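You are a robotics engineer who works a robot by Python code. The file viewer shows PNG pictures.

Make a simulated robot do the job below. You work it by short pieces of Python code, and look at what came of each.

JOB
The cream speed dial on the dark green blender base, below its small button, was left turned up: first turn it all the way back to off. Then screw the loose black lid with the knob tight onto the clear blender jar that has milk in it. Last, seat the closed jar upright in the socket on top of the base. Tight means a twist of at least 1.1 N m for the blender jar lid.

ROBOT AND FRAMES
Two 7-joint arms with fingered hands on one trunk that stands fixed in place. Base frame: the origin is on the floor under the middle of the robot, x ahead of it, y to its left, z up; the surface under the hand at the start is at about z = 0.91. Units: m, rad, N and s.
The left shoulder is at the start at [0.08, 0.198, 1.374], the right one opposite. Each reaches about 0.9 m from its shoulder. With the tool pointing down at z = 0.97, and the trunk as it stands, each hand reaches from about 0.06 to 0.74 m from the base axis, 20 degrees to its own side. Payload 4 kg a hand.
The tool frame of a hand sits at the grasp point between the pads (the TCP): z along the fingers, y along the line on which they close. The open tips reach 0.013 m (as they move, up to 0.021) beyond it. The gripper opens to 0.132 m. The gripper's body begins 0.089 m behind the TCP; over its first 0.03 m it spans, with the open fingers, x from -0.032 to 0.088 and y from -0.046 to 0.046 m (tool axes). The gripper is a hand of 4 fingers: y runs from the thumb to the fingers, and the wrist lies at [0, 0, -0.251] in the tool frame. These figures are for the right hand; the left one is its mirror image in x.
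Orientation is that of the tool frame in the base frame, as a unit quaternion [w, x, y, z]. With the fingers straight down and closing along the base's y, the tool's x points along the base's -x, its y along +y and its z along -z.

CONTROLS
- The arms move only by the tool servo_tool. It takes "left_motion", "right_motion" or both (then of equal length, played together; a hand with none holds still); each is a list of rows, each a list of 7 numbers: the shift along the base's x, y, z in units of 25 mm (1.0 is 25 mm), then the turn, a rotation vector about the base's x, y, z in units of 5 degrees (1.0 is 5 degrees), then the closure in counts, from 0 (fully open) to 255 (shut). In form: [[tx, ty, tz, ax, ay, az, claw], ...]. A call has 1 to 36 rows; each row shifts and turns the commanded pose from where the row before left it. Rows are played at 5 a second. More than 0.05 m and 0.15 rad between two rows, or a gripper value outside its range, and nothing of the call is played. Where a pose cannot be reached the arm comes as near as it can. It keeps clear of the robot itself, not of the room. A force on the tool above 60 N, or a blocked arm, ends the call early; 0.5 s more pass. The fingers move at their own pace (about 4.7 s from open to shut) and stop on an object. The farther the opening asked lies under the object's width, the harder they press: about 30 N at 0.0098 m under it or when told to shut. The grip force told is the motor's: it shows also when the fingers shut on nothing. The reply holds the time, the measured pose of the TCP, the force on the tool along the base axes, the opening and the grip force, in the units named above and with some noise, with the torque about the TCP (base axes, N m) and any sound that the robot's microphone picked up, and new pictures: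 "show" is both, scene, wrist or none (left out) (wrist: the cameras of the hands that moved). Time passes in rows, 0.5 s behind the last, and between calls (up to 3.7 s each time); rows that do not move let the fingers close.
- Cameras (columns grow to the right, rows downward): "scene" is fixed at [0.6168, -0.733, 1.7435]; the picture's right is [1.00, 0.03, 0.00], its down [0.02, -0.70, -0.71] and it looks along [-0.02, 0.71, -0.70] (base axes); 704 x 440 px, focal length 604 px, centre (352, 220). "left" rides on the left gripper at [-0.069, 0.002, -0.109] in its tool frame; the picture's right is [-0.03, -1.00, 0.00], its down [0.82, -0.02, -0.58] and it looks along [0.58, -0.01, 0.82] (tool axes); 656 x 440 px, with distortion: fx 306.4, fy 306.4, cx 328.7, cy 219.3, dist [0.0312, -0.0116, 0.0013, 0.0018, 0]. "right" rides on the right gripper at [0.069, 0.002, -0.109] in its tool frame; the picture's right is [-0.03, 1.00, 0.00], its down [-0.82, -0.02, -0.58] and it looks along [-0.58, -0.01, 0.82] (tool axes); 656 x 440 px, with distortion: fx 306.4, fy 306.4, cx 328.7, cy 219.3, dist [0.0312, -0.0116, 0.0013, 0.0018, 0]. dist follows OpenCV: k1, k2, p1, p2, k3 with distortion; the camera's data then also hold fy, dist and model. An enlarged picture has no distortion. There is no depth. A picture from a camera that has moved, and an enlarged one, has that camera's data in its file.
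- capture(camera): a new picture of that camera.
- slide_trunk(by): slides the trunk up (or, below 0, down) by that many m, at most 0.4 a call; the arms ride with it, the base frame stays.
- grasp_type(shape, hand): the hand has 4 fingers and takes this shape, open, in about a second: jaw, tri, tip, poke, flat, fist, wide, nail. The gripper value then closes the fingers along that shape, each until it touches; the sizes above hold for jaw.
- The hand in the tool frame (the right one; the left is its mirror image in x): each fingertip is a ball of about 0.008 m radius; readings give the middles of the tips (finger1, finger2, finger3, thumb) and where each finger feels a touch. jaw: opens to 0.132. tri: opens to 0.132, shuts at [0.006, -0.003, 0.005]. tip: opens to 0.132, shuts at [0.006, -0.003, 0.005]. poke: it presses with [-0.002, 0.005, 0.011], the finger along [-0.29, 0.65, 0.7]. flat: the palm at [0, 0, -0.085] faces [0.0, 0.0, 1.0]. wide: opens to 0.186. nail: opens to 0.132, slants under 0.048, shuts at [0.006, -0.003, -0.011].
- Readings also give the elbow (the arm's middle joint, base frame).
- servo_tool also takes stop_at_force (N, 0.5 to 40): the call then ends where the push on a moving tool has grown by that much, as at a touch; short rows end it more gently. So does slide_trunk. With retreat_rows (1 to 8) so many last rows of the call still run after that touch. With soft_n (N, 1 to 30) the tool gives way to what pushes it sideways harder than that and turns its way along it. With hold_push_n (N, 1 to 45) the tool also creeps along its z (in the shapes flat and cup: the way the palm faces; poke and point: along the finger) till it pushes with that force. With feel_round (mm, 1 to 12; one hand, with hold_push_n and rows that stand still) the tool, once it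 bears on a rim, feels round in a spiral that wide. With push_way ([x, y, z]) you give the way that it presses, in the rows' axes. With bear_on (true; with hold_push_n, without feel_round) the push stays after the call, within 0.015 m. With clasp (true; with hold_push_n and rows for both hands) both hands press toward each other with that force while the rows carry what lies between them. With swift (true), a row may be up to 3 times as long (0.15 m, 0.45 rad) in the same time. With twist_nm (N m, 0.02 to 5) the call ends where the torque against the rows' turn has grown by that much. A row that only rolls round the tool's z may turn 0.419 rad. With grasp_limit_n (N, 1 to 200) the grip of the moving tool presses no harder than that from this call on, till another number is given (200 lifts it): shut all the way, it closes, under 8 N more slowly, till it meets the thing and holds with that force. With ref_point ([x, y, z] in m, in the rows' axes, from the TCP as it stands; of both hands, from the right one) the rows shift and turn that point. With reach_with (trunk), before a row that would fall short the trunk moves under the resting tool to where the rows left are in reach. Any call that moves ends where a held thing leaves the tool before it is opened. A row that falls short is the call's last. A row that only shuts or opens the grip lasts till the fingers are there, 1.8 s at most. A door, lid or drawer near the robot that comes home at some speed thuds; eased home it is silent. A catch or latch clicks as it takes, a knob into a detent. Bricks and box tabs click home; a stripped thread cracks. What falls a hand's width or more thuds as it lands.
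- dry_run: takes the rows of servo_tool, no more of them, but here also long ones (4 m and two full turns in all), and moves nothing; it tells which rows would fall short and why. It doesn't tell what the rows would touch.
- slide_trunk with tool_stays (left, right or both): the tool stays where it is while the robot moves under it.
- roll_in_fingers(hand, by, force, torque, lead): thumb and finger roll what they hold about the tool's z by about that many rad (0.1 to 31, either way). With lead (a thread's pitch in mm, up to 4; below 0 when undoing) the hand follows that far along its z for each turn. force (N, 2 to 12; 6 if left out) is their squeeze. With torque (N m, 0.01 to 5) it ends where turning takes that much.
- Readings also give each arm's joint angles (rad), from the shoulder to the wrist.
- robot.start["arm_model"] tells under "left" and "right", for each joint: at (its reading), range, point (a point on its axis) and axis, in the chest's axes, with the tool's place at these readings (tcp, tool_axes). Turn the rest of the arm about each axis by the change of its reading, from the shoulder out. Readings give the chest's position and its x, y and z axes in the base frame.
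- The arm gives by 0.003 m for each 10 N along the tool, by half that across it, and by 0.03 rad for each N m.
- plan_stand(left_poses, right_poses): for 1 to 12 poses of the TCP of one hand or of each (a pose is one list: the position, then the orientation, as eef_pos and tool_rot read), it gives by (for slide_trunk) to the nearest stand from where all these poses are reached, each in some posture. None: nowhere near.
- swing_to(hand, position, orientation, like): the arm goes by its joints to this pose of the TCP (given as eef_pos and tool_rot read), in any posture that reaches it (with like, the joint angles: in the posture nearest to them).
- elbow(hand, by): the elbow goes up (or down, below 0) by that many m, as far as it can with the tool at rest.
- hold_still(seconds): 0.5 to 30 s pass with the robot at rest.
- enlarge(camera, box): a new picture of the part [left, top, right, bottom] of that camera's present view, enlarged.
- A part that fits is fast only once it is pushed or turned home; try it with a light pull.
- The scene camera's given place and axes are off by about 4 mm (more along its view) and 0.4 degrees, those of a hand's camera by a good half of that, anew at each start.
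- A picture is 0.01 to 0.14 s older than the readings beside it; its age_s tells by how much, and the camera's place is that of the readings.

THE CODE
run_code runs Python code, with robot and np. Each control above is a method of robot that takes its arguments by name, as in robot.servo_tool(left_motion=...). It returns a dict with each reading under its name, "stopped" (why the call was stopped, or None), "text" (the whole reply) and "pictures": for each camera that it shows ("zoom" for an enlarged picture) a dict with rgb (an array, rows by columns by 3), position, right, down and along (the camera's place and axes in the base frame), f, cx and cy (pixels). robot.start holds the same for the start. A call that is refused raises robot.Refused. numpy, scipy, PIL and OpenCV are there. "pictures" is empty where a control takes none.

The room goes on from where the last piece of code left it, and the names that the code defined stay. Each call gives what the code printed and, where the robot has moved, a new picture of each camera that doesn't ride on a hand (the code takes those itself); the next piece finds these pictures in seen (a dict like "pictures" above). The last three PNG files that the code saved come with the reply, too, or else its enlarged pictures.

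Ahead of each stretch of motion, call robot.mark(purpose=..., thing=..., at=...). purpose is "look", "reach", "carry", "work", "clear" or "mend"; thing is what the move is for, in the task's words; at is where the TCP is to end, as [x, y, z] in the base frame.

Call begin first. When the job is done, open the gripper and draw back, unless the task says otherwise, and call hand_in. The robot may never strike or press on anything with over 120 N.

Request:
begin()

```text
The code runs in /workdir/runs/start0.
time: 0.0
left_eef_pos: [0.6572, 0.0284, 1.3226]
left_tool_rot: [0.0, 0.0, 1.0, -0.001]
left_wrist_force: [-0.8, 0.1, -0.8]
left_wrist_torque: [-0.04, -0.01, -0.03]
left_width: 0.132
left_grip_force: 0.0
left_shape: jaw
left_fingertips: [[-0.0183, 0.0747, 0.0052], [0.0177, 0.0736, 0.0054], [0.0189, -0.0739, 0.0053], [-0.0185, -0.0736, 0.0049]]
left_joint angles: [-0.298, 1.515, 0.51, 0.019, 1.922, 2.775, -2.489]
left_elbow: [0.3709, 0.1092, 1.47]
right_eef_pos: [0.6832, -0.1956, 1.1042]
right_tool_rot: [0.0, 0.0, 1.0, 0.001]
right_wrist_force: [-0.7, -0.3, 0.2]
right_wrist_torque: [0.01, 0.03, 0.03]
right_width: 0.1317
right_grip_force: 0.1
right_shape: jaw
right_fingertips: [[0.0185, 0.0743, 0.0056], [-0.018, 0.0743, 0.0059], [-0.0184, -0.0742, 0.0048], [0.0183, -0.0738, 0.0048]]
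right_joint angles: [0.003, 0.871, 0.48, 0.649, 2.04, 2.649, 0.464]
right_elbow: [0.3805, -0.2003, 1.2657]
trunk travel left (down, up): [-0.784, 0.056]
chest position: [0.0096, 0.0038, 1.3752]
chest axes: [[1.0, 0.0, -0.0074], [0.0, 1.0, -0.0028], [0.0074, 0.0028, 1.0]]
at 0 s; pictures: scene
```

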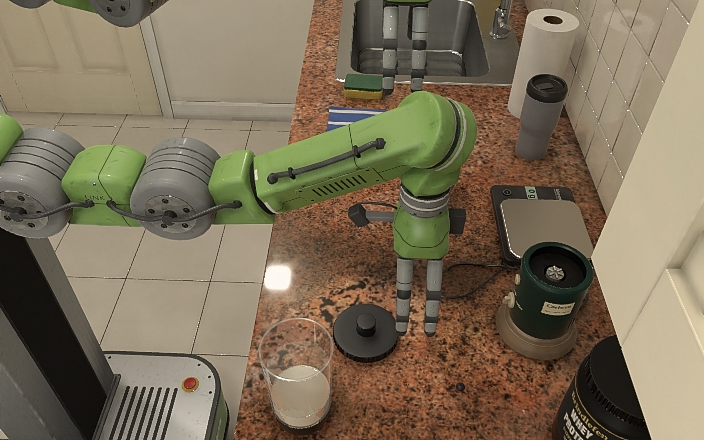

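```python
from PIL import Image
import json
print(robot.start.keys())
print(robot.start['arm_model'])
def save(p,name,scale=1):
    im=Image.fromarray(p['rgb'])
    if scale!=1: im=im.resize((int(im.width*scale),int(im.height*scale)),Image.LANCZOS)
    im.save(name)
sc=robot.start['pictures']['scene']
print({k:v for k,v in sc.items() if k!='rgb'})
r=robot.capture(camera='right'); pr0=r['pictures']['right']; save(pr0,'r0.png',1.5)
print({k:v for k,v in pr0.items() if k!='rgb'})
r=robot.capture(camera='left'); pl0=r['pictures']['left']; save(pl0,'l0.png',1.5)
r=robot.enlarge(camera='scene',box=[460,225,640,375]); zb=r['pictures']['zoom']; save(zb,'zb.png')
print({k:v for k,v in zb.items() if k!='rgb'})
```

```text
dict_keys(['stopped', 'text', 'time', 'left_eef_pos', 'left_tool_rot', 'left_wrist_force', 'left_wrist_torque', 'left_width', 'left_grip_force', 'left_shape', 'left_fingertips', 'left_joint angles', 'left_elbow', 'right_eef_pos', 'right_tool_rot', 'right_wrist_force', 'right_wrist_torque', 'right_width', 'right_grip_force', 'right_shape', 'right_fingertips', 'right_joint angles', 'right_elbow', 'trunk travel left (down, up)', 'chest position', 'chest axes', 'pictures', 'arm_model'])
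{'left': {'at': [-0.2988, 1.51442, 0.51016, 0.01937, 1.92178, 2.77577, -2.48971], 'range': [[-1.8675, 1.8675], [-1.15192, 2.16421], [-0.45379, 1.65806], [0.03491, 2.56563], [-2.86234, 2.86234], [-2.86234, 2.86234], [-3.00197, 3.00197]], 'point': [[0.0691, 0.1935, 0.1008], [0.0699, 0.1937, 0.0008], [0.2302, 0.1444, -0.0077], [0.3586, 0.1044, 0.0992], [0.4572, 0.0739, 0.1122], [0.633, 0.0193, 0.2079], [0.634, 0.0196, 0.1379]], 'axis': [[-0.0074, -0.0028, 1.0], [-0.2943, -0.9557, -0.0048], [-0.2943, -0.9557, -0.0048], [-0.2943, -0.9557, -0.0048], [-0.8474, 0.2632, -0.4612], [-0.6956, 0.5232, 0.4922], [-0.0143, -0.0037, 0.9999]], 'slides': [False, False, False, False, False, False, False], 'tcp': [0.6366, 0.0202, -0.0434], 'tool_axes': [[-0.9999, -0.0004, -0.0143], [-0.0005, 1.0, 0.0037], [0.0143, 0.0037, -0.9999]]}, 'right': {'at': [0.00367, 0.87074, 0.48066, 0.64979, 2.03977, 2.64871, 0.46408], 'range': [[-1.8675, 1.8675], [-1.15192, 2.16421], [-0.45379, 1.65806], [0.03491, 2.56563], [-2.86234, 2.86234], [-2.86234, 2.86234], [-3.00197, 3.00197]], 'point': [[0.0691, -0.2016, 0.0997], [0.0699, -0.2013, -0.0003], [0.1991, -0.2015, -0.1076], [0.3709, -0.2021, -0.1077], [0.4746, -0.2025, -0.099], [0.6625, -0.2035, -0.011], [0.6635, -0.2031, -0.081]], 'axis': [[0.0074, 0.0028, -1.0], [-0.0037, -1.0, -0.0028], [-0.0037, -1.0, -0.0028], [-0.0037, -1.0, -0.0028], [0.9057, -0.0046, 0.4239], [0.7819, 0.3898, -0.4865], [0.0148, 0.0055, -0.9999]], 'slides': [False, False, False, False, False, False, False], 'tcp': [0.6662, -0.2021, -0.2623], 'tool_axes': [[-0.9999, 0.0006, -0.0148], [0.0006, 1.0, 0.0055], [0.0148, 0.0055, -0.9999]]}}
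{'position': array([ 0.6168, -0.733 ,  1.7435]), 'right': array([0.9994, 0.0343, 0.    ]), 'down': array([ 0.024 , -0.6994, -0.7144]), 'along': array([-0.0245,  0.7139, -0.6998]), 'f': 604.4, 'cx': 352.0, 'cy': 220.0, 'age_s': 0.092}
{'position': array([ 0.6144, -0.1954,  1.2129]), 'right': array([2.570e-02, 9.997e-01, 3.000e-04]), 'down': array([ 0.8163, -0.0212,  0.5773]), 'along': array([ 0.5771, -0.0146, -0.8166]), 'f': 306.4, 'cx': 328.7, 'cy': 219.3, 'fy': 306.4, 'dist': array([ 0.0312, -0.0116,  0.0013,  0.0018,  0.    ]), 'model': 'radial', 'age_s': 0.085}
{'position': array([ 0.6168, -0.733 ,  1.7435]), 'right': array([0.9994, 0.0343, 0.    ]), 'down': array([ 0.024 , -0.6994, -0.7144]), 'along': array([-0.0245,  0.7139, -0.6998]), 'f': 1773.0, 'cx': -228.8, 'cy': -14.7, 'age_s': 0.092}
at 0 s; pictures: r0.png, l0.png, zb.png
```

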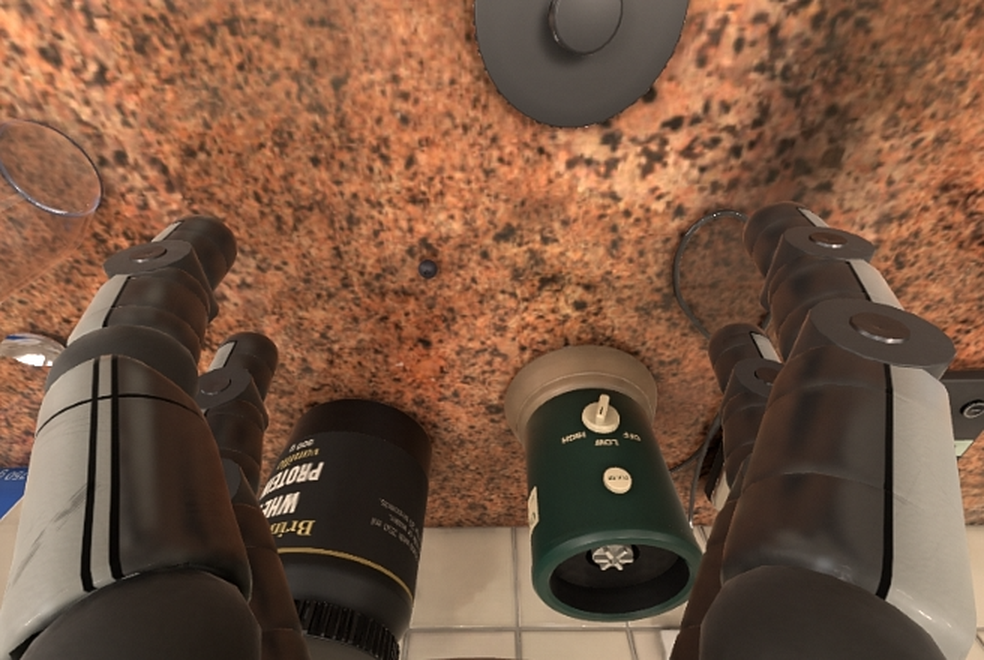

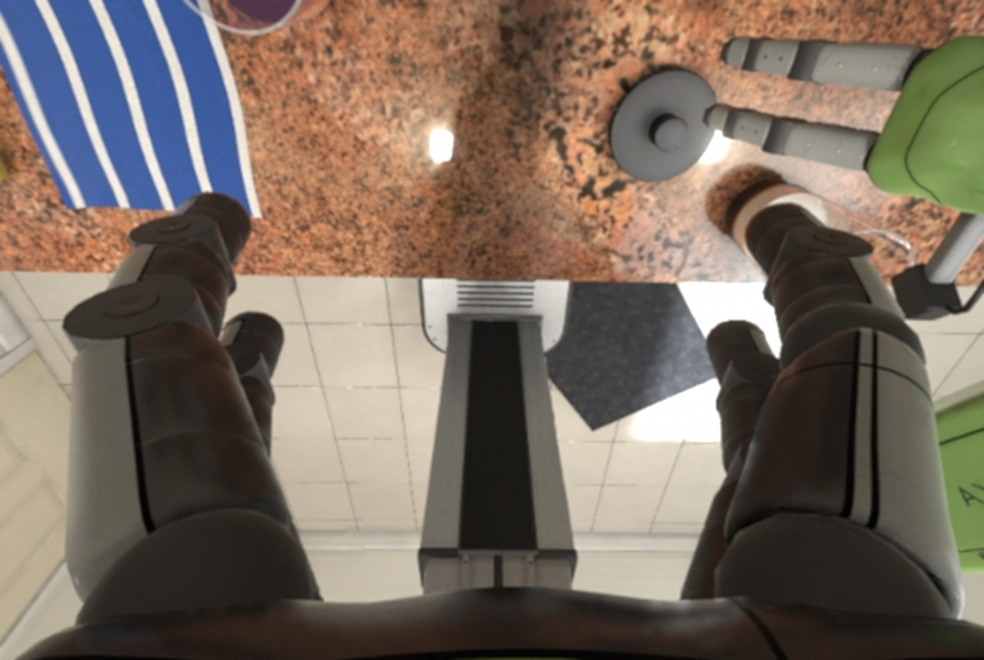

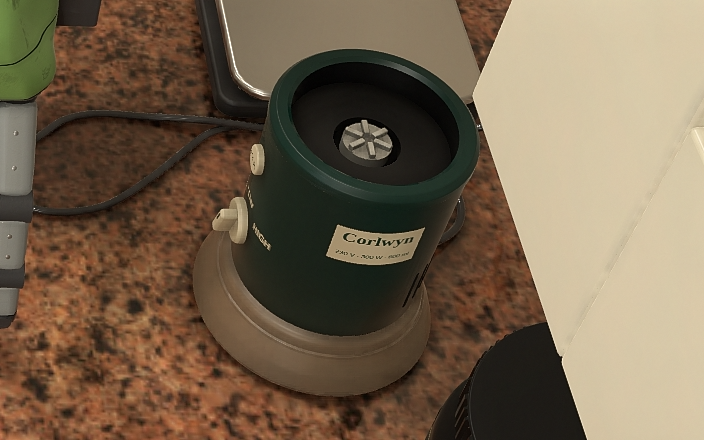

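```python
def zoom(cam,box,name,rot=False):
    r=robot.enlarge(camera=cam,box=box); z=r['pictures']['zoom']
    im=Image.fromarray(z['rgb'])
    if rot: im=im.rotate(180)
    im.save(name); 
    return z
zd=zoom('right',[350,240,450,340],'zd.png')
print({k:v for k,v in zd.items() if k!='rgb'}, zd['rgb'].shape)
zj=zoom('scene',[230,290,430,440],'zj.png')
print({k:v for k,v in zj.items() if k!='rgb'}, zj['rgb'].shape)
zds=zoom('scene',[485,265,555,325],'zds.png')
print({k:v for k,v in zds.items() if k!='rgb'}, zds['rgb'].shape)
```

```text
{'position': array([ 0.6144, -0.1954,  1.2129]), 'right': array([2.570e-02, 9.997e-01, 3.000e-04]), 'down': array([ 0.8163, -0.0212,  0.5773]), 'along': array([ 0.5771, -0.0146, -0.8166]), 'f': 1367.7, 'cx': 12.0, 'cy': -91.6, 'age_s': 0.085} (444, 656, 3)
{'position': array([ 0.6168, -0.733 ,  1.7435]), 'right': array([0.9994, 0.0343, 0.    ]), 'down': array([ 0.024 , -0.6994, -0.7144]), 'along': array([-0.0245,  0.7139, -0.6998]), 'f': 1773.0, 'cx': 416.5, 'cy': -205.3, 'age_s': 0.092} (440, 704, 3)
{'position': array([ 0.6168, -0.733 ,  1.7435]), 'right': array([0.9994, 0.0343, 0.    ]), 'down': array([ 0.024 , -0.6994, -0.7144]), 'along': array([-0.0245,  0.7139, -0.6998]), 'f': 4432.6, 'cx': -880.0, 'cy': -330.0, 'age_s': 0.092} (440, 704, 3)
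at 0 s; pictures: zd.png, zj.png, zds.png
```

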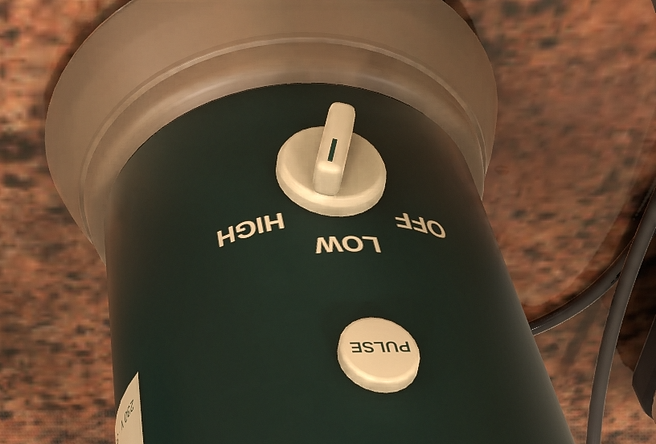

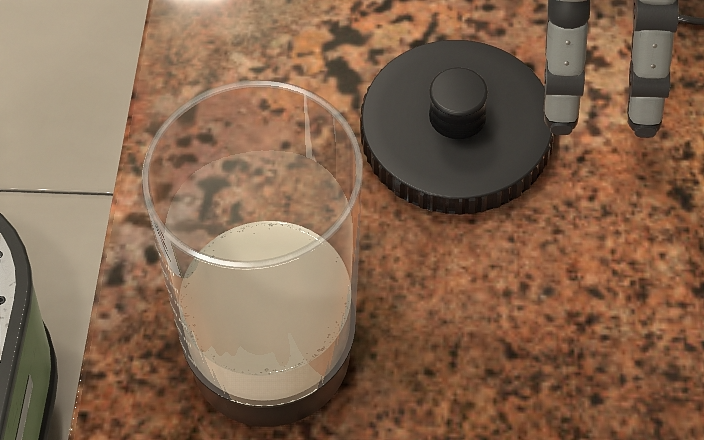

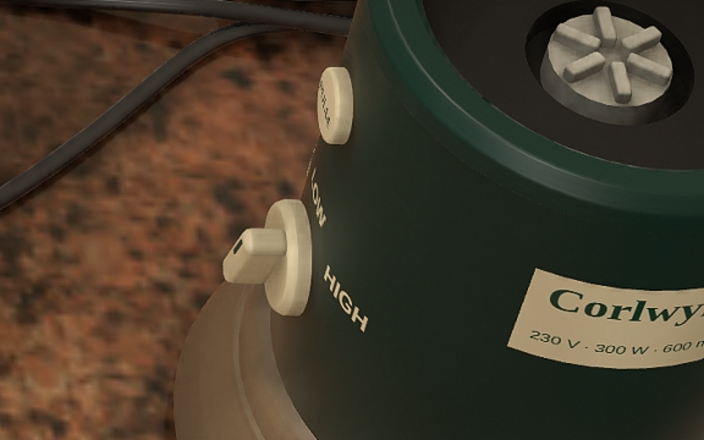

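```python
import cv2
from scipy.optimize import least_squares
from scipy.spatial.transform import Rotation as Rot
np.set_printoptions(precision=4,suppress=True)
def ray(p,u,v):
    if 'dist' in p:
        K=np.array([[p['f'],0,p['cx']],[0,p.get('fy',p['f']),p['cy']],[0,0,1]])
        x,y=cv2.undistortPoints(np.array([[[u,v]]],float),K,np.array(p['dist'])).ravel()
    else: x,y=(u-p['cx'])/p['f'],(v-p['cy'])/p['f']
    d=np.array(p['along'])+x*np.array(p['right'])+y*np.array(p['down'])
    return np.array(p['position']),d/np.linalg.norm(d)
def onz(p,u,v,z):
    o,d=ray(p,u,v); return o+d*(z-o[2])/d[2]
def proj(p,X):
    X=np.atleast_2d(X)-np.array(p['position'])
    c=np.stack([X@p['right'],X@p['down'],X@p['along']],1)
    if 'dist' in p:
        K=np.array([[p['f'],0,p['cx']],[0,p.get('fy',p['f']),p['cy']],[0,0,1]])
        return cv2.projectPoints(c,np.zeros(3),np.zeros(3),K,np.array(p['dist']))[0].reshape(-1,2)
    return np.stack([p['cx']+p['f']*c[:,0]/c[:,2],p['cy']+p['f']*c[:,1]/c[:,2]],1)
def tri(*obs):
    A=np.zeros((3,3));b=np.zeros(3);rs=[]
    for p,u,v in obs:
        o,d=ray(p,u,v);M=np.eye(3)-np.outer(d,d);A+=M;b+=M@o;rs.append((o,M))
    X=np.linalg.solve(A,b)
    return X,[round(float(np.linalg.norm(M@(X-o))),4) for o,M in rs]
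print('pulse',tri((zd,380,347),(zds,326,105)))
print('mark',tri((zd,333,150),(zds,238,245)))
print('coupler',tri((pr0,613/1.5,556/1.5),(zds,611,54)))
print('knob',tri((pr0,587/1.5,14/1.5),(zj,459,91),(pl0,672/1.5,134/1.5)))
print('berry',tri((pr0,428/1.5,269/1.5),(sc,460,387)))
zl=zoom('right',[300,0,480,110],'zl.png')
zs=zoom('right',[330,320,490,430],'zs.png')
zll=zoom('left',[390,30,630,200],'zll.png')
```

```text
pulse (array([ 0.8475, -0.1287,  1.0365]), [0.0026, 0.0026])
mark (array([ 0.8373, -0.1304,  0.9912]), [0.0025, 0.0025])
coupler (array([ 0.9016, -0.1288,  1.0548]), [0.0023, 0.0023])
knob (array([ 0.6211, -0.1511,  0.9457]), [0.0003, 0.0009, 0.0012])
berry (array([ 0.7667, -0.2468,  0.9177]), [0.0022, 0.0022])
at 0 s; pictures: zl.png, zs.png, zll.png
```

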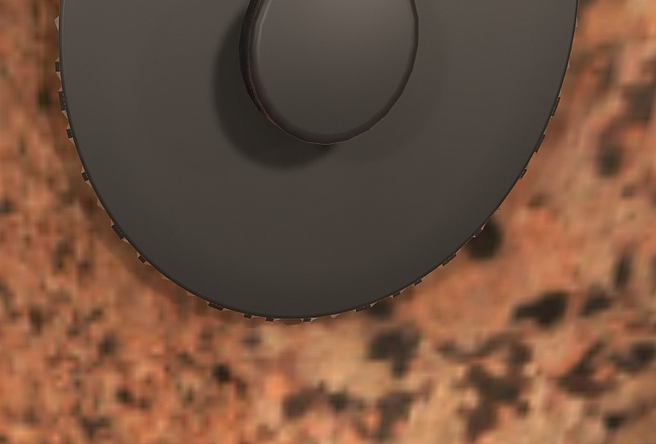

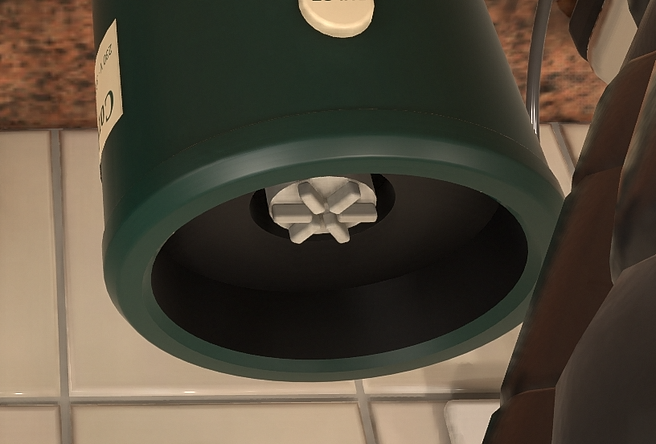

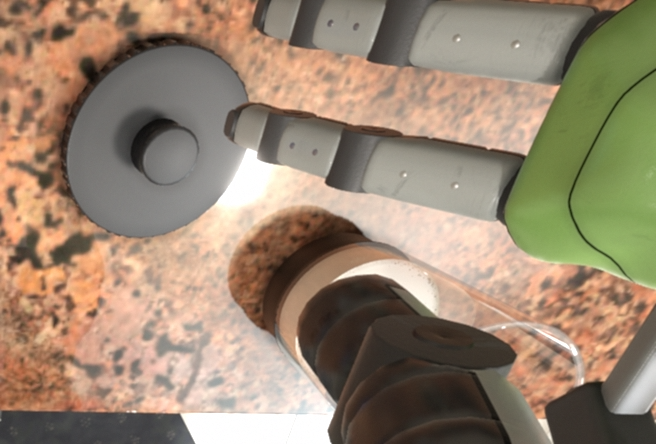

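```python
def fitcircle(obs,x0,fixz=None):
    def res(q):
        z=fixz if fixz is not None else q[3]
        out=[]
        for p,pts in obs:
            for u,v in pts:
                X=onz(p,u,v,z); out.append(np.hypot(X[0]-q[0],X[1]-q[1])-q[2])
        return out
    s=least_squares(res,x0 if fixz is None else x0[:3]); return s.x,np.round(np.std(s.fun),4)
sock_b=[(291,103),(300,82),(330,65),(362,62),(400,68),(440,93),(458,132),(450,160),(420,180),(390,184),(350,177),(310,150),(295,125)]
sock_s=[(151,275),(175,232),(230,194),(300,175),(390,171),(470,187),(520,225),(528,255),(500,300),(420,342),(320,359),(220,345),(170,315)]
print('socket',fitcircle([(zb,sock_b),(zs,sock_s)],[0.9,-0.13,0.04,1.07]))
for z in [1.06,1.065,1.07,1.075,1.08]:
    print(z,fitcircle([(zb,sock_b)],[0.9,-0.13,0.04],z),fitcircle([(zs,sock_s)],[0.9,-0.13,0.04],z))
rim=[(144,170),(160,123),(200,92),(255,82),(310,93),(350,130),(361,170),(350,212),(310,250),(250,266),(190,252),(155,214)]
for z in [1.04,1.06,1.08,1.10,1.12]:
    print('rim',z,fitcircle([(zj,rim)],[0.53,-0.28,0.045],z))
bot=[(191,385),(205,405),(235,421),(268,426),(305,419),(335,398),(348,370)]
print('bot',fitcircle([(zj,bot)],[0.53,-0.28,0.045],0.91))
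lidj=[(362,115),(375,75),(410,48),(455,40),(500,47),(535,72),(550,135),(530,172),(495,193),(455,198),(410,187),(375,157)]
lidr=[(63,10),(64,70),(80,150),(125,235),(200,296),(280,317),(370,300),(450,258),(520,175),(562,80),(577,5)]
lidl=[(68,160),(80,105),(115,60),(165,45),(215,57),(245,95),(235,170),(195,218),(140,237),(90,215)]
print('lid',fitcircle([(zj,lidj),(zl,lidr),(zll,lidl)],[0.62,-0.15,0.05,0.925]))
for z in [0.92,0.925,0.93]:
    print(z,[fitcircle([o],[0.62,-0.15,0.05],z) for o in [(zj,lidj),(zl,lidr),(zll,lidl)]])
kj=[(430,92),(438,75),(459,67),(480,75),(487,92),(480,109),(459,117),(438,109)]
kr=[(249,20),(252,75),(275,122),(325,143),(375,125),(410,80),(418,25)]
print('knob',fitcircle([(zj,kj),(zl,kr)],[0.62,-0.15,0.015,0.945]))
# fingertips check
def Rq(q): return Rot.from_quat([q[1],q[2],q[3],q[0]])
s=robot.start
for h in ['right','left']:
    T=Rq(s[h+'_tool_rot']).apply(np.array(s[h+'_fingertips']))+s[h+'_eef_pos']
    print(h,T,proj(sc,T),proj(zj,T),proj(zll,T))
```

```text
socket (array([ 0.9004, -0.1309,  0.0413,  1.0718]), np.float64(0.0025))
1.06 (array([ 0.9044, -0.1237,  0.0418]), np.float64(0.0007)) (array([ 0.9253, -0.1219,  0.0449]), np.float64(0.0004))
1.065 (array([ 0.9023, -0.1282,  0.0415]), np.float64(0.0007)) (array([ 0.9151, -0.1244,  0.0434]), np.float64(0.0004))
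1.07 (array([ 0.9002, -0.1327,  0.0412]), np.float64(0.0007)) (array([ 0.9049, -0.1268,  0.042 ]), np.float64(0.0003))
1.075 (array([ 0.8981, -0.1371,  0.0409]), np.float64(0.0007)) (array([ 0.8948, -0.1292,  0.0405]), np.float64(0.0003))
1.08 (array([ 0.896 , -0.1416,  0.0406]), np.float64(0.0007)) (array([ 0.8846, -0.1316,  0.039 ]), np.float64(0.0003))
rim 1.04 (array([ 0.5241, -0.2673,  0.0508]), np.float64(0.001))
rim 1.06 (array([ 0.5268, -0.2806,  0.0493]), np.float64(0.0009))
rim 1.08 (array([ 0.5294, -0.2938,  0.0479]), np.float64(0.0009))
rim 1.1 (array([ 0.532 , -0.3071,  0.0464]), np.float64(0.0009))
rim 1.12 (array([ 0.5347, -0.3203,  0.045 ]), np.float64(0.0009))
bot (array([ 0.5264, -0.2868,  0.0434]), np.float64(0.0007))
lid (array([ 0.6211, -0.15  ,  0.0538,  0.9217]), np.float64(0.0012))
0.92 [(array([ 0.6196, -0.1487,  0.0537]), np.float64(0.0005)), (array([ 0.6213, -0.1501,  0.0547]), np.float64(0.0002)), (array([ 0.6216, -0.1503,  0.0532]), np.float64(0.0012))]
0.925 [(array([ 0.6196, -0.1522,  0.0534]), np.float64(0.0005)), (array([ 0.6212, -0.1509,  0.0538]), np.float64(0.0002)), (array([ 0.6226, -0.1486,  0.0527]), np.float64(0.0011))]
0.93 [(array([ 0.6196, -0.1558,  0.0531]), np.float64(0.0005)), (array([ 0.6211, -0.1517,  0.0528]), np.float64(0.0002)), (array([ 0.6236, -0.1468,  0.0522]), np.float64(0.0011))]
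knob (array([ 0.6204, -0.1508,  0.0165,  0.9452]), np.float64(0.0005))
right [[ 0.6647 -0.1213  1.0987]
 [ 0.7012 -0.1213  1.0984]
 [ 0.7016 -0.2698  1.0993]
 [ 0.6649 -0.2694  1.0993]] [[398.9309 243.1265]
 [423.8501 243.8879]
 [430.0357 327.2534]
 [401.5304 326.1918]] [[ 554.1711 -137.4586]
 [ 627.2715 -135.2253]
 [ 645.4167  109.3267]
 [ 561.7968  106.2122]] [[248.1555 128.9798]
 [278.9326  18.5575]
 [690.4505  30.0294]
 [630.2654 139.4389]]
left [[ 0.6755  0.1031  1.3173]
 [ 0.6395  0.102   1.3171]
 [ 0.6383 -0.0455  1.3174]
 [ 0.6757 -0.0452  1.3178]] [[411.0666  31.4312]
 [386.7011  31.5124]
 [386.5488  85.1237]
 [415.2889  85.2641]] [[ 589.7711 -758.4644]
 [ 518.2952 -758.226 ]
 [ 517.8485 -600.9581]
 [ 602.1571 -600.5461]] [[-644.076   315.701 ]
 [-568.3324  509.3018]
 [ 265.0247  532.3345]
 [ 342.1092  339.4308]]
at 0 s; pictures: none, as the robot has not moved
```

```python
z1=zoom('scene',[320,295,420,370],'z1.png')
z2=zoom('scene',[330,160,530,310],'z2.png')
z3=zoom('scene',[245,312,345,440],'z3.png')
zd6=robot.enlarge(camera='right',box=[372,252,428,304])['pictures']['zoom']
# keep sharp tiles of the present views for calibration
tiles={'scene':[],'right':[],'left':[]}
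for b in [[240,220,440,340],[400,220,600,340],[240,320,440,440],[400,320,600,440],[280,60,520,210]]:
    tiles['scene'].append(robot.enlarge(camera='scene',box=b)['pictures']['zoom'])
for b in [[0,0,328,220],[328,0,656,220],[164,110,492,330]]:
    tiles['right'].append(robot.enlarge(camera='right',box=b)['pictures']['zoom'])
for b in [[140,0,420,190],[376,0,656,190]]:
    tiles['left'].append(robot.enlarge(camera='left',box=b)['pictures']['zoom'])
```

```text
at 0 s; pictures: z1.png, z2.png, z3.png
```

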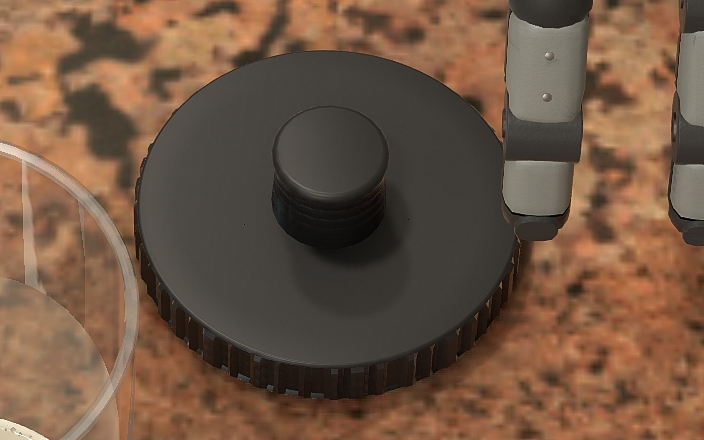

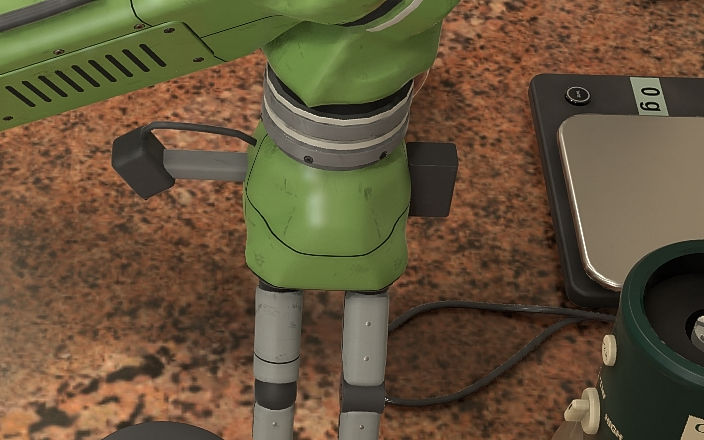

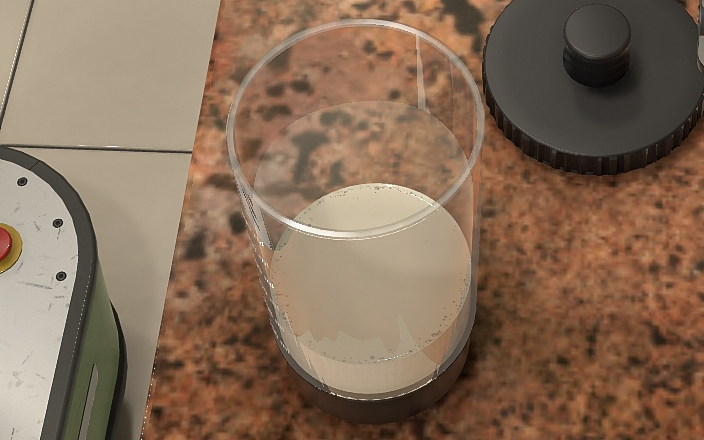

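```python
def ortho(p,z,x0=0.46,x1=1.0,y0=-0.42,y1=0.25,res=0.001):
    xs=np.arange(x0,x1,res);ys=np.arange(y0,y1,res)
    X,Y=np.meshgrid(xs,ys)
    P=np.stack([X.ravel(),Y.ravel(),np.full(X.size,z)],1)
    uv=proj(p,P).astype(np.float32)
    front=((P-p['position'])@p['along']>0.02).reshape(X.shape)
    u=uv[:,0].reshape(X.shape);v=uv[:,1].reshape(X.shape)
    im=cv2.remap(p['rgb'],u,v,cv2.INTER_LINEAR)
    m=(u>1)&(v>1)&(u<p['rgb'].shape[1]-2)&(v<p['rgb'].shape[0]-2)&front
    return im,m,xs,ys
def match(pa,pb,z=0.91,w=18,sr=14,step=20,th=0.75):
    A,ma,xs,ys=ortho(pa,z);B,mb,_,_=ortho(pb,z)
    def g(I):
        G=cv2.cvtColor(I,cv2.COLOR_RGB2GRAY).astype(np.float32)
        return cv2.GaussianBlur(G,(0,0),1.0)-cv2.GaussianBlur(G,(0,0),6)
    GA,GB=g(A),g(B);out=[]
    for i in range(w+sr,len(ys)-w-sr,step):
        for j in range(w+sr,len(xs)-w-sr,step):
            if not ma[i-w:i+w+1,j-w:j+w+1].all() or not mb[i-w-4:i+w+5,j-w-4:j+w+5].all(): continue
            c=A[i-w:i+w+1,j-w:j+w+1].reshape(-1,3).astype(float)
            if np.mean(c[:,0]>1.18*c[:,1])<0.8: continue
            R=cv2.matchTemplate(GB[i-w-sr:i+w+sr+1,j-w-sr:j+w+sr+1],GA[i-w:i+w+1,j-w:j+w+1],cv2.TM_CCOEFF_NORMED)
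            _,mx,_,(a,b)=cv2.minMaxLoc(R)
            if mx<th or a in(0,2*sr) or b in (0,2*sr): continue
            da=0.5*(R[b,a-1]-R[b,a+1])/(R[b,a-1]-2*R[b,a]+R[b,a+1]);db=0.5*(R[b-1,a]-R[b+1,a])/(R[b-1,a]-2*R[b,a]+R[b+1,a])
            Pa=np.array([xs[j],ys[i],z]);Pb=Pa+np.array([a+da-sr,b+db-sr,0])*0.001
            out.append((proj(pa,Pa)[0],proj(pb,Pb)[0],Pa,Pb))
    return out
M=[]
for ca,cb in [('scene','right'),('scene','left'),('right','left')]:
    n=0;dd=[]
    for pa in tiles[ca]:
        for pb in tiles[cb]:
            for ua,ub,Pa,Pb in match(pa,pb):
                M.append((ca,ray(pa,*ua),cb,ray(pb,*ub)));n+=1;dd.append(Pb-Pa)
    print(ca,cb,n,np.mean(dd,0) if n else None,np.std(dd,0) if n else None)
cams=['scene','right','left']
def corr(q,c,r):
    k=cams.index(c)*6
    return r[0]+q[k:k+3],Rot.from_rotvec(q[k+3:k+6]).apply(r[1])
def res(q):
    z=q[-1];out=[]
    for ca,ra,cb,rb in M:
        oa,da=corr(q,ca,ra);ob,db=corr(q,cb,rb)
        out+=list(((oa+da*(z-oa[2])/da[2])-(ob+db*(z-ob[2])/db[2]))[:2]/0.0005)
    sig=np.array([.003]*3+[.005]*3+[.0016]*3+[.003]*3+[.0016]*3+[.003]*3)
    return np.r_[out,q[:18]/sig,(z-0.91)/0.004]
s=least_squares(res,np.r_[np.zeros(18),0.91],loss='soft_l1')
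qcal=s.x;print(qcal[:18].reshape(3,6),qcal[-1],np.std(s.fun))
print(np.sqrt(np.diag(np.linalg.inv(s.jac.T@s.jac))))
```

```text
scene right 171 [0.0044 0.0009 0.    ] [0.0014 0.0016 0.    ]
scene left 102 [0.0016 0.0032 0.    ] [0.0006 0.0008 0.    ]
right left 34 [-0.0005  0.0011  0.    ] [0.0008 0.0019 0.    ]
[[-0.0022  0.0002  0.0005  0.0019 -0.0065  0.002 ]
 [ 0.0016  0.0008 -0.0027 -0.0009  0.0025  0.0035]
 [-0.0007 -0.0008  0.001  -0.0043 -0.0013 -0.0033]] 0.9126330916483492 0.32671276811168043
[0.0023 0.0024 0.002  0.0008 0.0008 0.0028 0.0016 0.0013 0.0018 0.001
 0.0012 0.0029 0.0015 0.0015 0.0016 0.0013 0.0019 0.0029 0.0026]
at 0 s; pictures: none, as the robot has not moved
```

```python
base={'scene':sc,'right':pr0,'left':pl0}
def axes(p): return np.stack([p['right'],p['down'],p['along']],1)
CAL={}
def setcal(q):
    for i,c in enumerate(cams):
        A=axes(base[c]); CAL[c]=(A.T@q[6*i:6*i+3],A.T@q[6*i+3:6*i+6])
setcal(qcal)
def fx(p,c):
    A=axes(p);dt,dr=CAL[c];R=Rot.from_rotvec(A@dr).as_matrix();B=R@A
    o=dict(p);o['position']=p['position']+A@dt;o['right'],o['down'],o['along']=B.T
    return o
S=lambda p:fx(p,'scene');Rr=lambda p:fx(p,'right');Ll=lambda p:fx(p,'left')
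print('pulse',tri((Rr(zd),380,347),(S(zds),326,105)))
print('mark',tri((Rr(zd),333,150),(S(zds),238,245)))
print('coupler',tri((Rr(zs),325,214),(S(zds),611,54)))
print('socket',fitcircle([(S(zb),sock_b),(Rr(zs),sock_s)],[0.9,-0.13,0.04,1.07]))
print('lid',fitcircle([(S(zj),lidj),(Rr(zl),lidr),(Ll(zll),lidl)],[0.62,-0.15,0.05,0.925]))
print('knob',fitcircle([(S(zj),kj),(Rr(zl),kr)],[0.62,-0.15,0.015,0.945]))
print('bot',fitcircle([(S(zj),bot)],[0.53,-0.28,0.045],0.9126))
for z in [1.06,1.07,1.08]:
    print('rim',z,fitcircle([(S(zj),rim)],[0.53,-0.28,0.045],z))
save(zd6,'zd6.png',1.5)
Image.fromarray(zds['rgb'][170:350,190:390]).resize((1000,900),Image.LANCZOS).save('c.png')
```

```text
pulse (array([ 0.8491, -0.1257,  1.035 ]), [0.0002, 0.0002])
mark (array([ 0.8387, -0.1277,  0.9901]), [0.0001, 0.0001])
coupler (array([ 0.9035, -0.1258,  1.0543]), [0.0003, 0.0003])
socket (array([ 0.9037, -0.1255,  0.0416,  1.0677]), np.float64(0.0006))
lid (array([ 0.6218, -0.151 ,  0.053 ,  0.9272]), np.float64(0.0008))
knob (array([ 0.6217, -0.1515,  0.0161,  0.95  ]), np.float64(0.0004))
bot (array([ 0.5289, -0.2862,  0.0433]), np.float64(0.0006))
rim 1.06 (array([ 0.5281, -0.2787,  0.0494]), np.float64(0.0009))
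rim 1.07 (array([ 0.5294, -0.2854,  0.0487]), np.float64(0.0009))
rim 1.08 (array([ 0.5306, -0.292 ,  0.048 ]), np.float64(0.0008))
at 0 s; pictures: zd6.png, c.png
```

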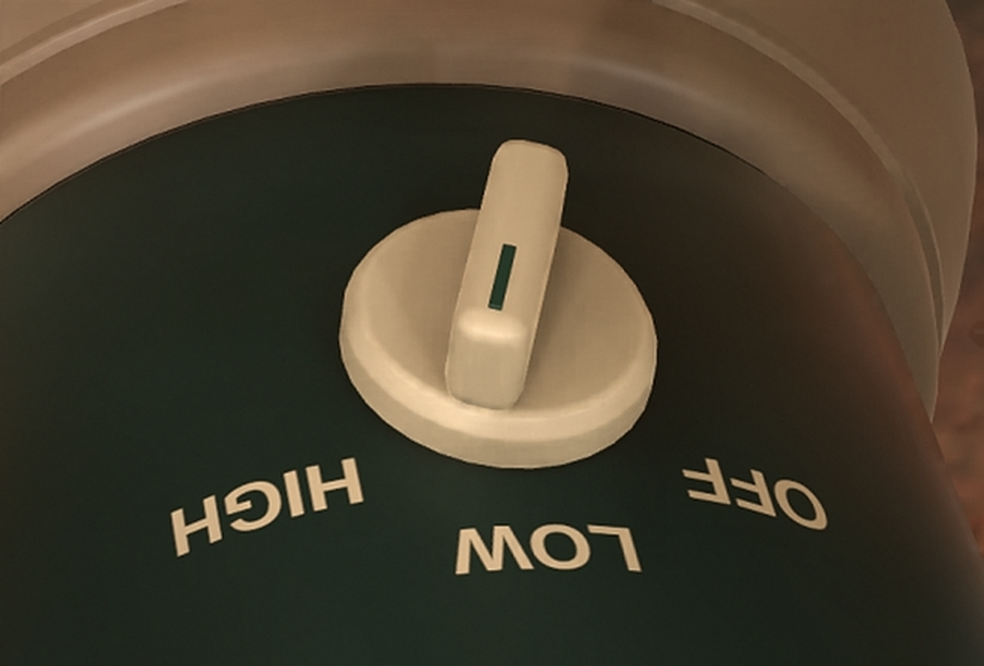

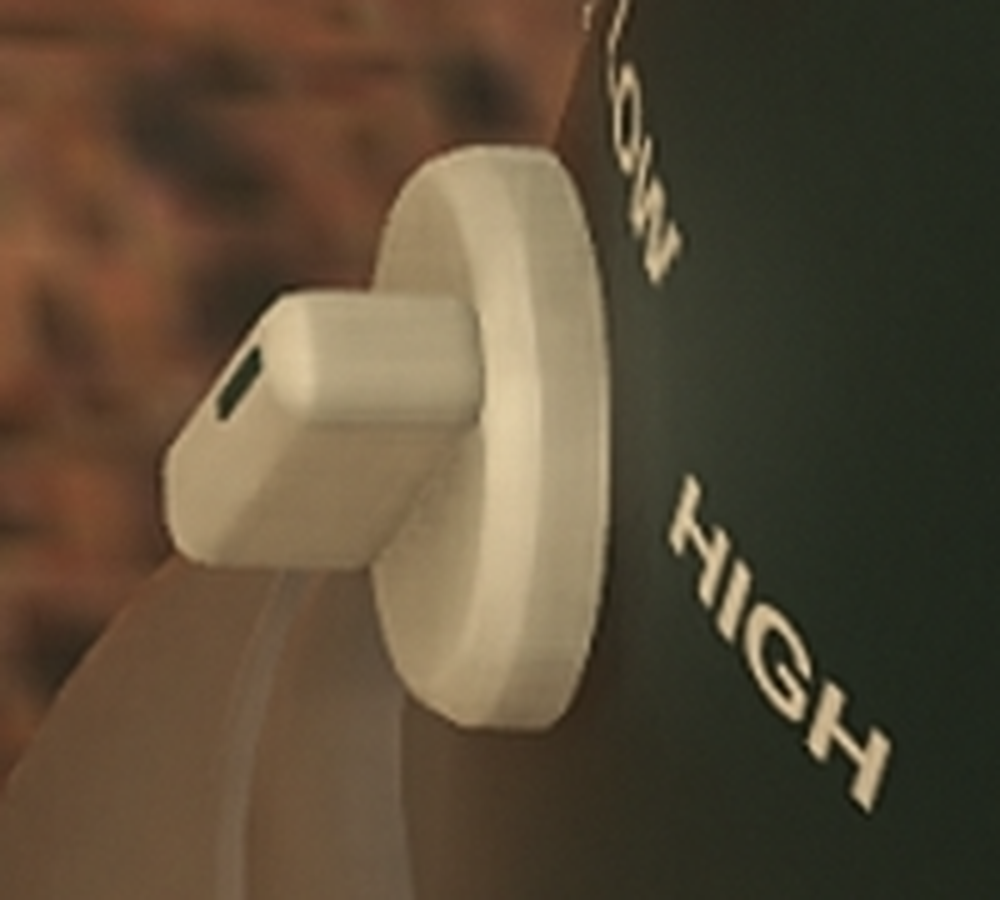

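```python
def onx(p,u,v,x):
    o,d=ray(p,u,v); return o+d*(x-o[0])/d[0]
D=Rr(zd6);C=S(zds)
c=lambda u,v:(190+u/5,170+v/5)
print('bar top end',onx(D,493/1.5,328/1.5,0.839),'bar bottom end',onx(D,532/1.5,141/1.5,0.839))
print('bar sides',onx(D,472/1.5,240/1.5,0.841),onx(D,553/1.5,250/1.5,0.840))
print('bar root top',tri((D,485/1.5,406/1.5),(C,*c(482,365))))
print('disc sides',onx(D,340/1.5,325/1.5,0.852),onx(D,657/1.5,350/1.5,0.852))
print('LOW',tri((D,548/1.5,549/1.5),(C,*c(635,140))),'HIGH',tri((D,267/1.5,505/1.5),(C,*c(780,645))),'OFF',onx(D,757/1.5,495/1.5,0.857))
print('label',tri((Rr(zs),115,19),(C,537,269)))
last=robot.start
def pose(h,r=None):
    r=r or last
    return np.array(r[h+'_eef_pos']),Rq(r[h+'_tool_rot'])
def qw(R):
    q=R.as_quat();return [float(q[3]),float(q[0]),float(q[1]),float(q[2])]
Rdown=Rq([0,0,1,0])
def rv(a,deg): return Rot.from_rotvec(np.array(a,float)*np.radians(deg))
def rows_from(poses,claws):
    rows=[]
    for (p0,R0),(p1,R1),c in zip(poses[:-1],poses[1:],claws):
        rows.append([float(v) for v in list((p1-p0)/0.025)+list(np.degrees((R1*R0.inv()).as_rotvec())/5)+[c]])
    return rows
def show(r,hs=('right',)):
    global last
    last=r
    print('t',r['time'],'stopped:',r['stopped'])
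    for l in r['text'].split('\n'):
        k=l.split(':')[0]
        if k.startswith(('left_','right_')):
            if k.split('_')[0] in hs: print(l)
        elif k not in('time','chest axes'): print(l)
Rd=rv([0,1,0],-65)*Rdown
print(Rd.as_matrix())
p0,R0=pose('right')
pd=np.array([0.836,-0.127,0.992])
rows=rows_from([(p0,R0),(pd-np.array([0.05,0,-0.02]),Rd),(pd,Rd),(pd,rv([1,0,0],-60)*Rd)],[0]*3)
print(robot.dry_run(right_motion=rows)['text'])
for tilt in [0,15,30]:
    Rs=rv([0,1,0],-90+tilt)*Rdown
    print(tilt,robot.plan_stand(right_poses=[[0.9037,-0.1255,1.13]+qw(Rs),[0.9037,-0.1255,1.19]+qw(Rs),[0.529,-0.286,1.0]+qw(Rs)])['text'])
```

```text
bar top end [ 0.839  -0.1295  0.9952] bar bottom end [ 0.839  -0.1224  0.9745]
bar sides [ 0.841  -0.1287  0.9837] [ 0.84   -0.1229  0.9859]
bar root top (array([ 0.8483, -0.1293,  0.994 ]), [0.0006, 0.0006])
disc sides [ 0.852  -0.138   0.9821] [ 0.852  -0.1129  0.9854]
LOW (array([ 0.8532, -0.1256,  1.0046]), [0.0003, 0.0003]) HIGH (array([ 0.8579, -0.1456,  0.9956]), [0.0002, 0.0002]) OFF [ 0.857  -0.1068  0.9963]
label (array([ 0.8838, -0.1673,  1.023 ]), [0.0082, 0.0082])
[[-0.4226  0.      0.9063]
 [ 0.      1.      0.    ]
 [-0.9063  0.     -0.4226]]
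every row is in reach
right fingertips at the last pose, as now bent (base frame): [[0.83, -0.108, 0.919], [0.845, -0.079, 0.935], [0.845, -0.153, 1.064], [0.829, -0.182, 1.047]]
0 by: -0.2
15 by: -0.1
30 by: -0.1
at 0 s; pictures: scene
```

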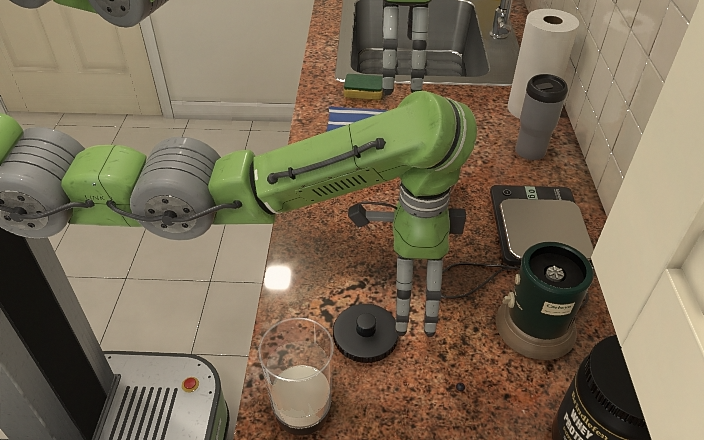

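```python
from math import comb
def ease(n):
    t=np.linspace(0,1,n+1); return 0.25*t+0.75*(0.5-0.5*np.cos(np.pi*t))
def bez(P,s):
    n=len(P)-1; return sum(comb(n,i)*s**i*(1-s)**(n-i)*np.array(P[i],float) for i in range(n+1))
def path(P,Ra,Rb,n,rend=1.0):
    w=(Rb*Ra.inv()).as_rotvec()
    return [(bez(P,s),Rot.from_rotvec(w*min(1,s/rend))*Ra) for s in ease(n)]
def chk(rows):
    a=np.array(rows); return len(rows),np.linalg.norm(a[:,:3],axis=1).max()*0.025,np.radians(np.linalg.norm(a[:,3:6],axis=1).max()*5)
DIAL=np.array([0.848,-0.1257,0.9845])
Rdial=rv([1,0,0],19)*rv([0,1,0],-70)*Rdown
pp=np.array([0.006,-0.003,0.005])
pre=DIAL-np.array([0.008+0.03,0,0])-Rdial.apply(pp)
p0,R0=pose('right')
ps=path([p0,p0+[0.04,0.04,-0.04],pre+[-0.035,0,0.012],pre],R0,Rdial,20)
rows=rows_from(ps,[210]*20)
print(pre,chk(rows))
d=robot.dry_run(right_motion=rows);print(d['text'])
if 'every row is in reach' in d['text']:
    robot.mark(purpose='reach',thing='cream speed dial',at=[0.837,-0.124,0.992])
    r=robot.grasp_type(shape='tip',hand='right');show(r)
    r=robot.servo_tool(right_motion=rows,show='wrist');show(r)
    pr1=r['pictures']['right'];save(pr1,'r1.png',1.5)
```

```text
[ 0.8074 -0.1253  0.9924] (20, np.float64(0.014463476933664364), np.float64(0.08965920796066237))
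right hand would fall short: row 14, 16, 19 (row 14: joint 3, 5 at its end (1 is at the shoulder); short by 0.011 m and 0.087 rad; another posture of the arm reaches the last pose; with reach_with the robot looks for a place from which the rows are in reach)
right fingertips at the last pose, as now bent (base frame): [[0.803, -0.051, 0.999], [0.815, -0.062, 1.031], [0.815, -0.202, 0.983], [0.802, -0.191, 0.951]]
at 0 s; pictures: scene
```

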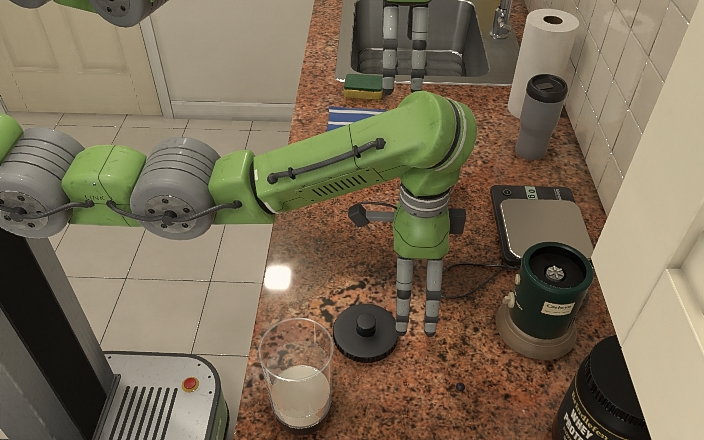

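```python
AM=robot.start['arm_model']
CH0=np.array(robot.start['chest position']);CA=np.array(robot.start['chest axes']).T
def rmat(a,t):
    a=a/np.linalg.norm(a);K=np.array([[0,-a[2],a[1]],[a[2],0,-a[0]],[-a[1],a[0],0]])
    return np.eye(3)+np.sin(t)*K+(1-np.cos(t))*K@K
MM={h:{k:np.array(v) for k,v in AM[h].items()} for h in AM}
def fk(h,q,dz=0):
    m=MM[h];R=CA.copy();t=CH0+[0,0,dz];pts=[];axs=[]
    for i in range(7):
        p=m['point'][i];a=m['axis'][i]
        pts.append(R@p+t);axs.append(R@a)
        Ri=rmat(a,q[i]-m['at'][i]);t=t+R@(p-Ri@p);R=R@Ri
    return R@m['tcp']+t,R@m['tool_axes'].T,np.array(pts),np.array(axs)
for h in AM:
    o=fk(h,robot.start[h+'_joint angles']);print(o[0],o[1],o[2][3])
def ik(h,p,R,q0,dz=0,j3=None,it=60):
    q=np.array(q0,float);lo,hi=MM[h]['range'].T;Rm=R.as_matrix()
    if j3 is not None:q[2]=j3
    for k in range(it):
        P,Q,pts,axs=fk(h,q,dz)
        e=np.r_[p-P,0.25*Rot.from_matrix(Rm@Q.T).as_rotvec()]
        if np.linalg.norm(e)<1e-4:break
        J=np.r_[np.cross(axs,P-pts).T,0.25*axs.T]
        if j3 is not None:J[:,2]=0
        for _ in range(2):
            dq=J.T@np.linalg.solve(J@J.T+1e-4*np.eye(6),e)
            bl=((q<=lo+1e-6)&(dq<0))|((q>=hi-1e-6)&(dq>0))
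            if not bl.any():break
            J[:,bl]=0
        q=np.clip(q+dq*min(1,0.4/max(1e-9,np.abs(dq).max())),lo,hi)
    return q,np.linalg.norm(e)
def postures(h,p,R,dz=0,j3s=(-0.4,0.2,0.8,1.4)):
    out=[]
    for j3 in j3s:
        got=[]
        for j5 in(-2,0,2):
            for j6 in(-1.5,1.5):
                for j7 in(-2,0,2):
                    q,e=ik(h,np.array(p),R,[0,0.5,j3,0.8,j5,j6,j7],dz,j3,40)
                    if e<5e-4 and not any(np.abs(q-g).max()<0.1 for g in got):got.append(q)
        for q in got: print('   ',np.round(q,2),'elbow',np.round(fk(h,q,dz)[2][3],3))
        out+=got
    return out
for dz in(0,-0.1):
  for roll in(19,-20,-60):
    R=rv([1,0,0],roll)*rv([0,1,0],-70)*Rdown
    print(dz,roll);postures('right',DIAL-[0.008,0,0]-R.apply(pp),R,dz)
```

```text
[0.6461 0.0244 1.3272] [[-1.     -0.0015  0.0073]
 [-0.0015  1.      0.0012]
 [-0.0073  0.0012 -1.    ]] [0.369  0.1087 1.4716]
[ 0.6737 -0.1985  1.1082] [[-1.     -0.0001  0.0061]
 [-0.0001  1.      0.0031]
 [-0.0061  0.0031 -1.    ]] [ 0.3797 -0.1984  1.2653]
0 19
    [-0.08  0.8  -0.4   1.14  0.19 -0.35 -1.24] elbow [ 0.298 -0.179  1.118]
    [-0.08  0.52  0.2   0.8   0.2  -0.32 -1.26] elbow [ 0.3   -0.179  1.126]
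0 -20
    [-0.2   0.84 -0.4   1.06 -0.74 -0.48 -0.9 ] elbow [ 0.305 -0.151  1.127]
    [-0.2   0.84 -0.4   1.06  2.16  0.48  2.  ] elbow [ 0.305 -0.151  1.127]
    [-0.2   0.57  0.2   0.71 -0.8  -0.45 -0.84] elbow [ 0.307 -0.151  1.137]
    [-0.2   0.57  0.2   0.71  2.11  0.45  2.07] elbow [ 0.307 -0.151  1.137]
0 -60
    [-0.29  1.05 -0.4   0.52 -1.67 -0.71 -0.43] elbow [ 0.345 -0.119  1.181]
    [-0.29  1.14 -0.4   0.33  0.97  0.75  2.49] elbow [ 0.361 -0.115  1.206]
    [-0.29  1.06 -0.4   0.51  1.1   0.71  2.35] elbow [ 0.345 -0.119  1.181]
-0.1 19
    [-0.08  0.81 -0.4   1.46  0.24 -0.73 -1.09] elbow [ 0.3   -0.179  1.019]
    [-0.08  0.52  0.2   1.13  0.24 -0.7  -1.1 ] elbow [ 0.299 -0.179  1.026]
    [-0.08  0.3   0.8   0.59  0.21 -0.53 -1.16] elbow [ 0.295 -0.179  1.071]
-0.1 -20
    [-0.2   0.84 -0.4   1.4  -0.3  -0.78 -1.22] elbow [ 0.303 -0.152  1.026]
    [-0.2   0.84 -0.4   1.4   2.43  0.78  1.51] elbow [ 0.303 -0.152  1.026]
    [-0.2   0.55  0.2   1.07 -0.32 -0.76 -1.21] elbow [ 0.303 -0.152  1.032]
    [-0.2   0.55  0.2   1.07  2.42  0.76  1.54] elbow [ 0.303 -0.152  1.033]
    [-0.2   0.35  0.8   0.51 -0.5  -0.61 -1.09] elbow [ 0.3   -0.152  1.081]
    [-0.2   0.35  0.8   0.51  2.33  0.61  1.74] elbow [ 0.3   -0.152  1.081]
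-0.1 -60
    [-0.29  0.87 -0.4   1.2  -0.94 -0.76 -1.29] elbow [ 0.307 -0.13   1.033]
    [-0.29  0.87 -0.4   1.2   1.81  0.76  1.46] elbow [ 0.307 -0.13   1.033]
    [-0.29  0.59  0.2   0.86 -0.98 -0.74 -1.25] elbow [ 0.307 -0.13   1.042]
    [-0.29  0.59  0.2   0.86  1.78  0.74  1.51] elbow [ 0.307 -0.13   1.042]
    [-0.29  0.47  0.8   0.14 -1.32 -0.68 -0.88] elbow [ 0.317 -0.127  1.111]
    [-0.29  0.47  0.8   0.14  1.48  0.68  1.91] elbow [ 0.317 -0.127  1.111]
at 0 s; pictures: none, as the robot has not moved
```

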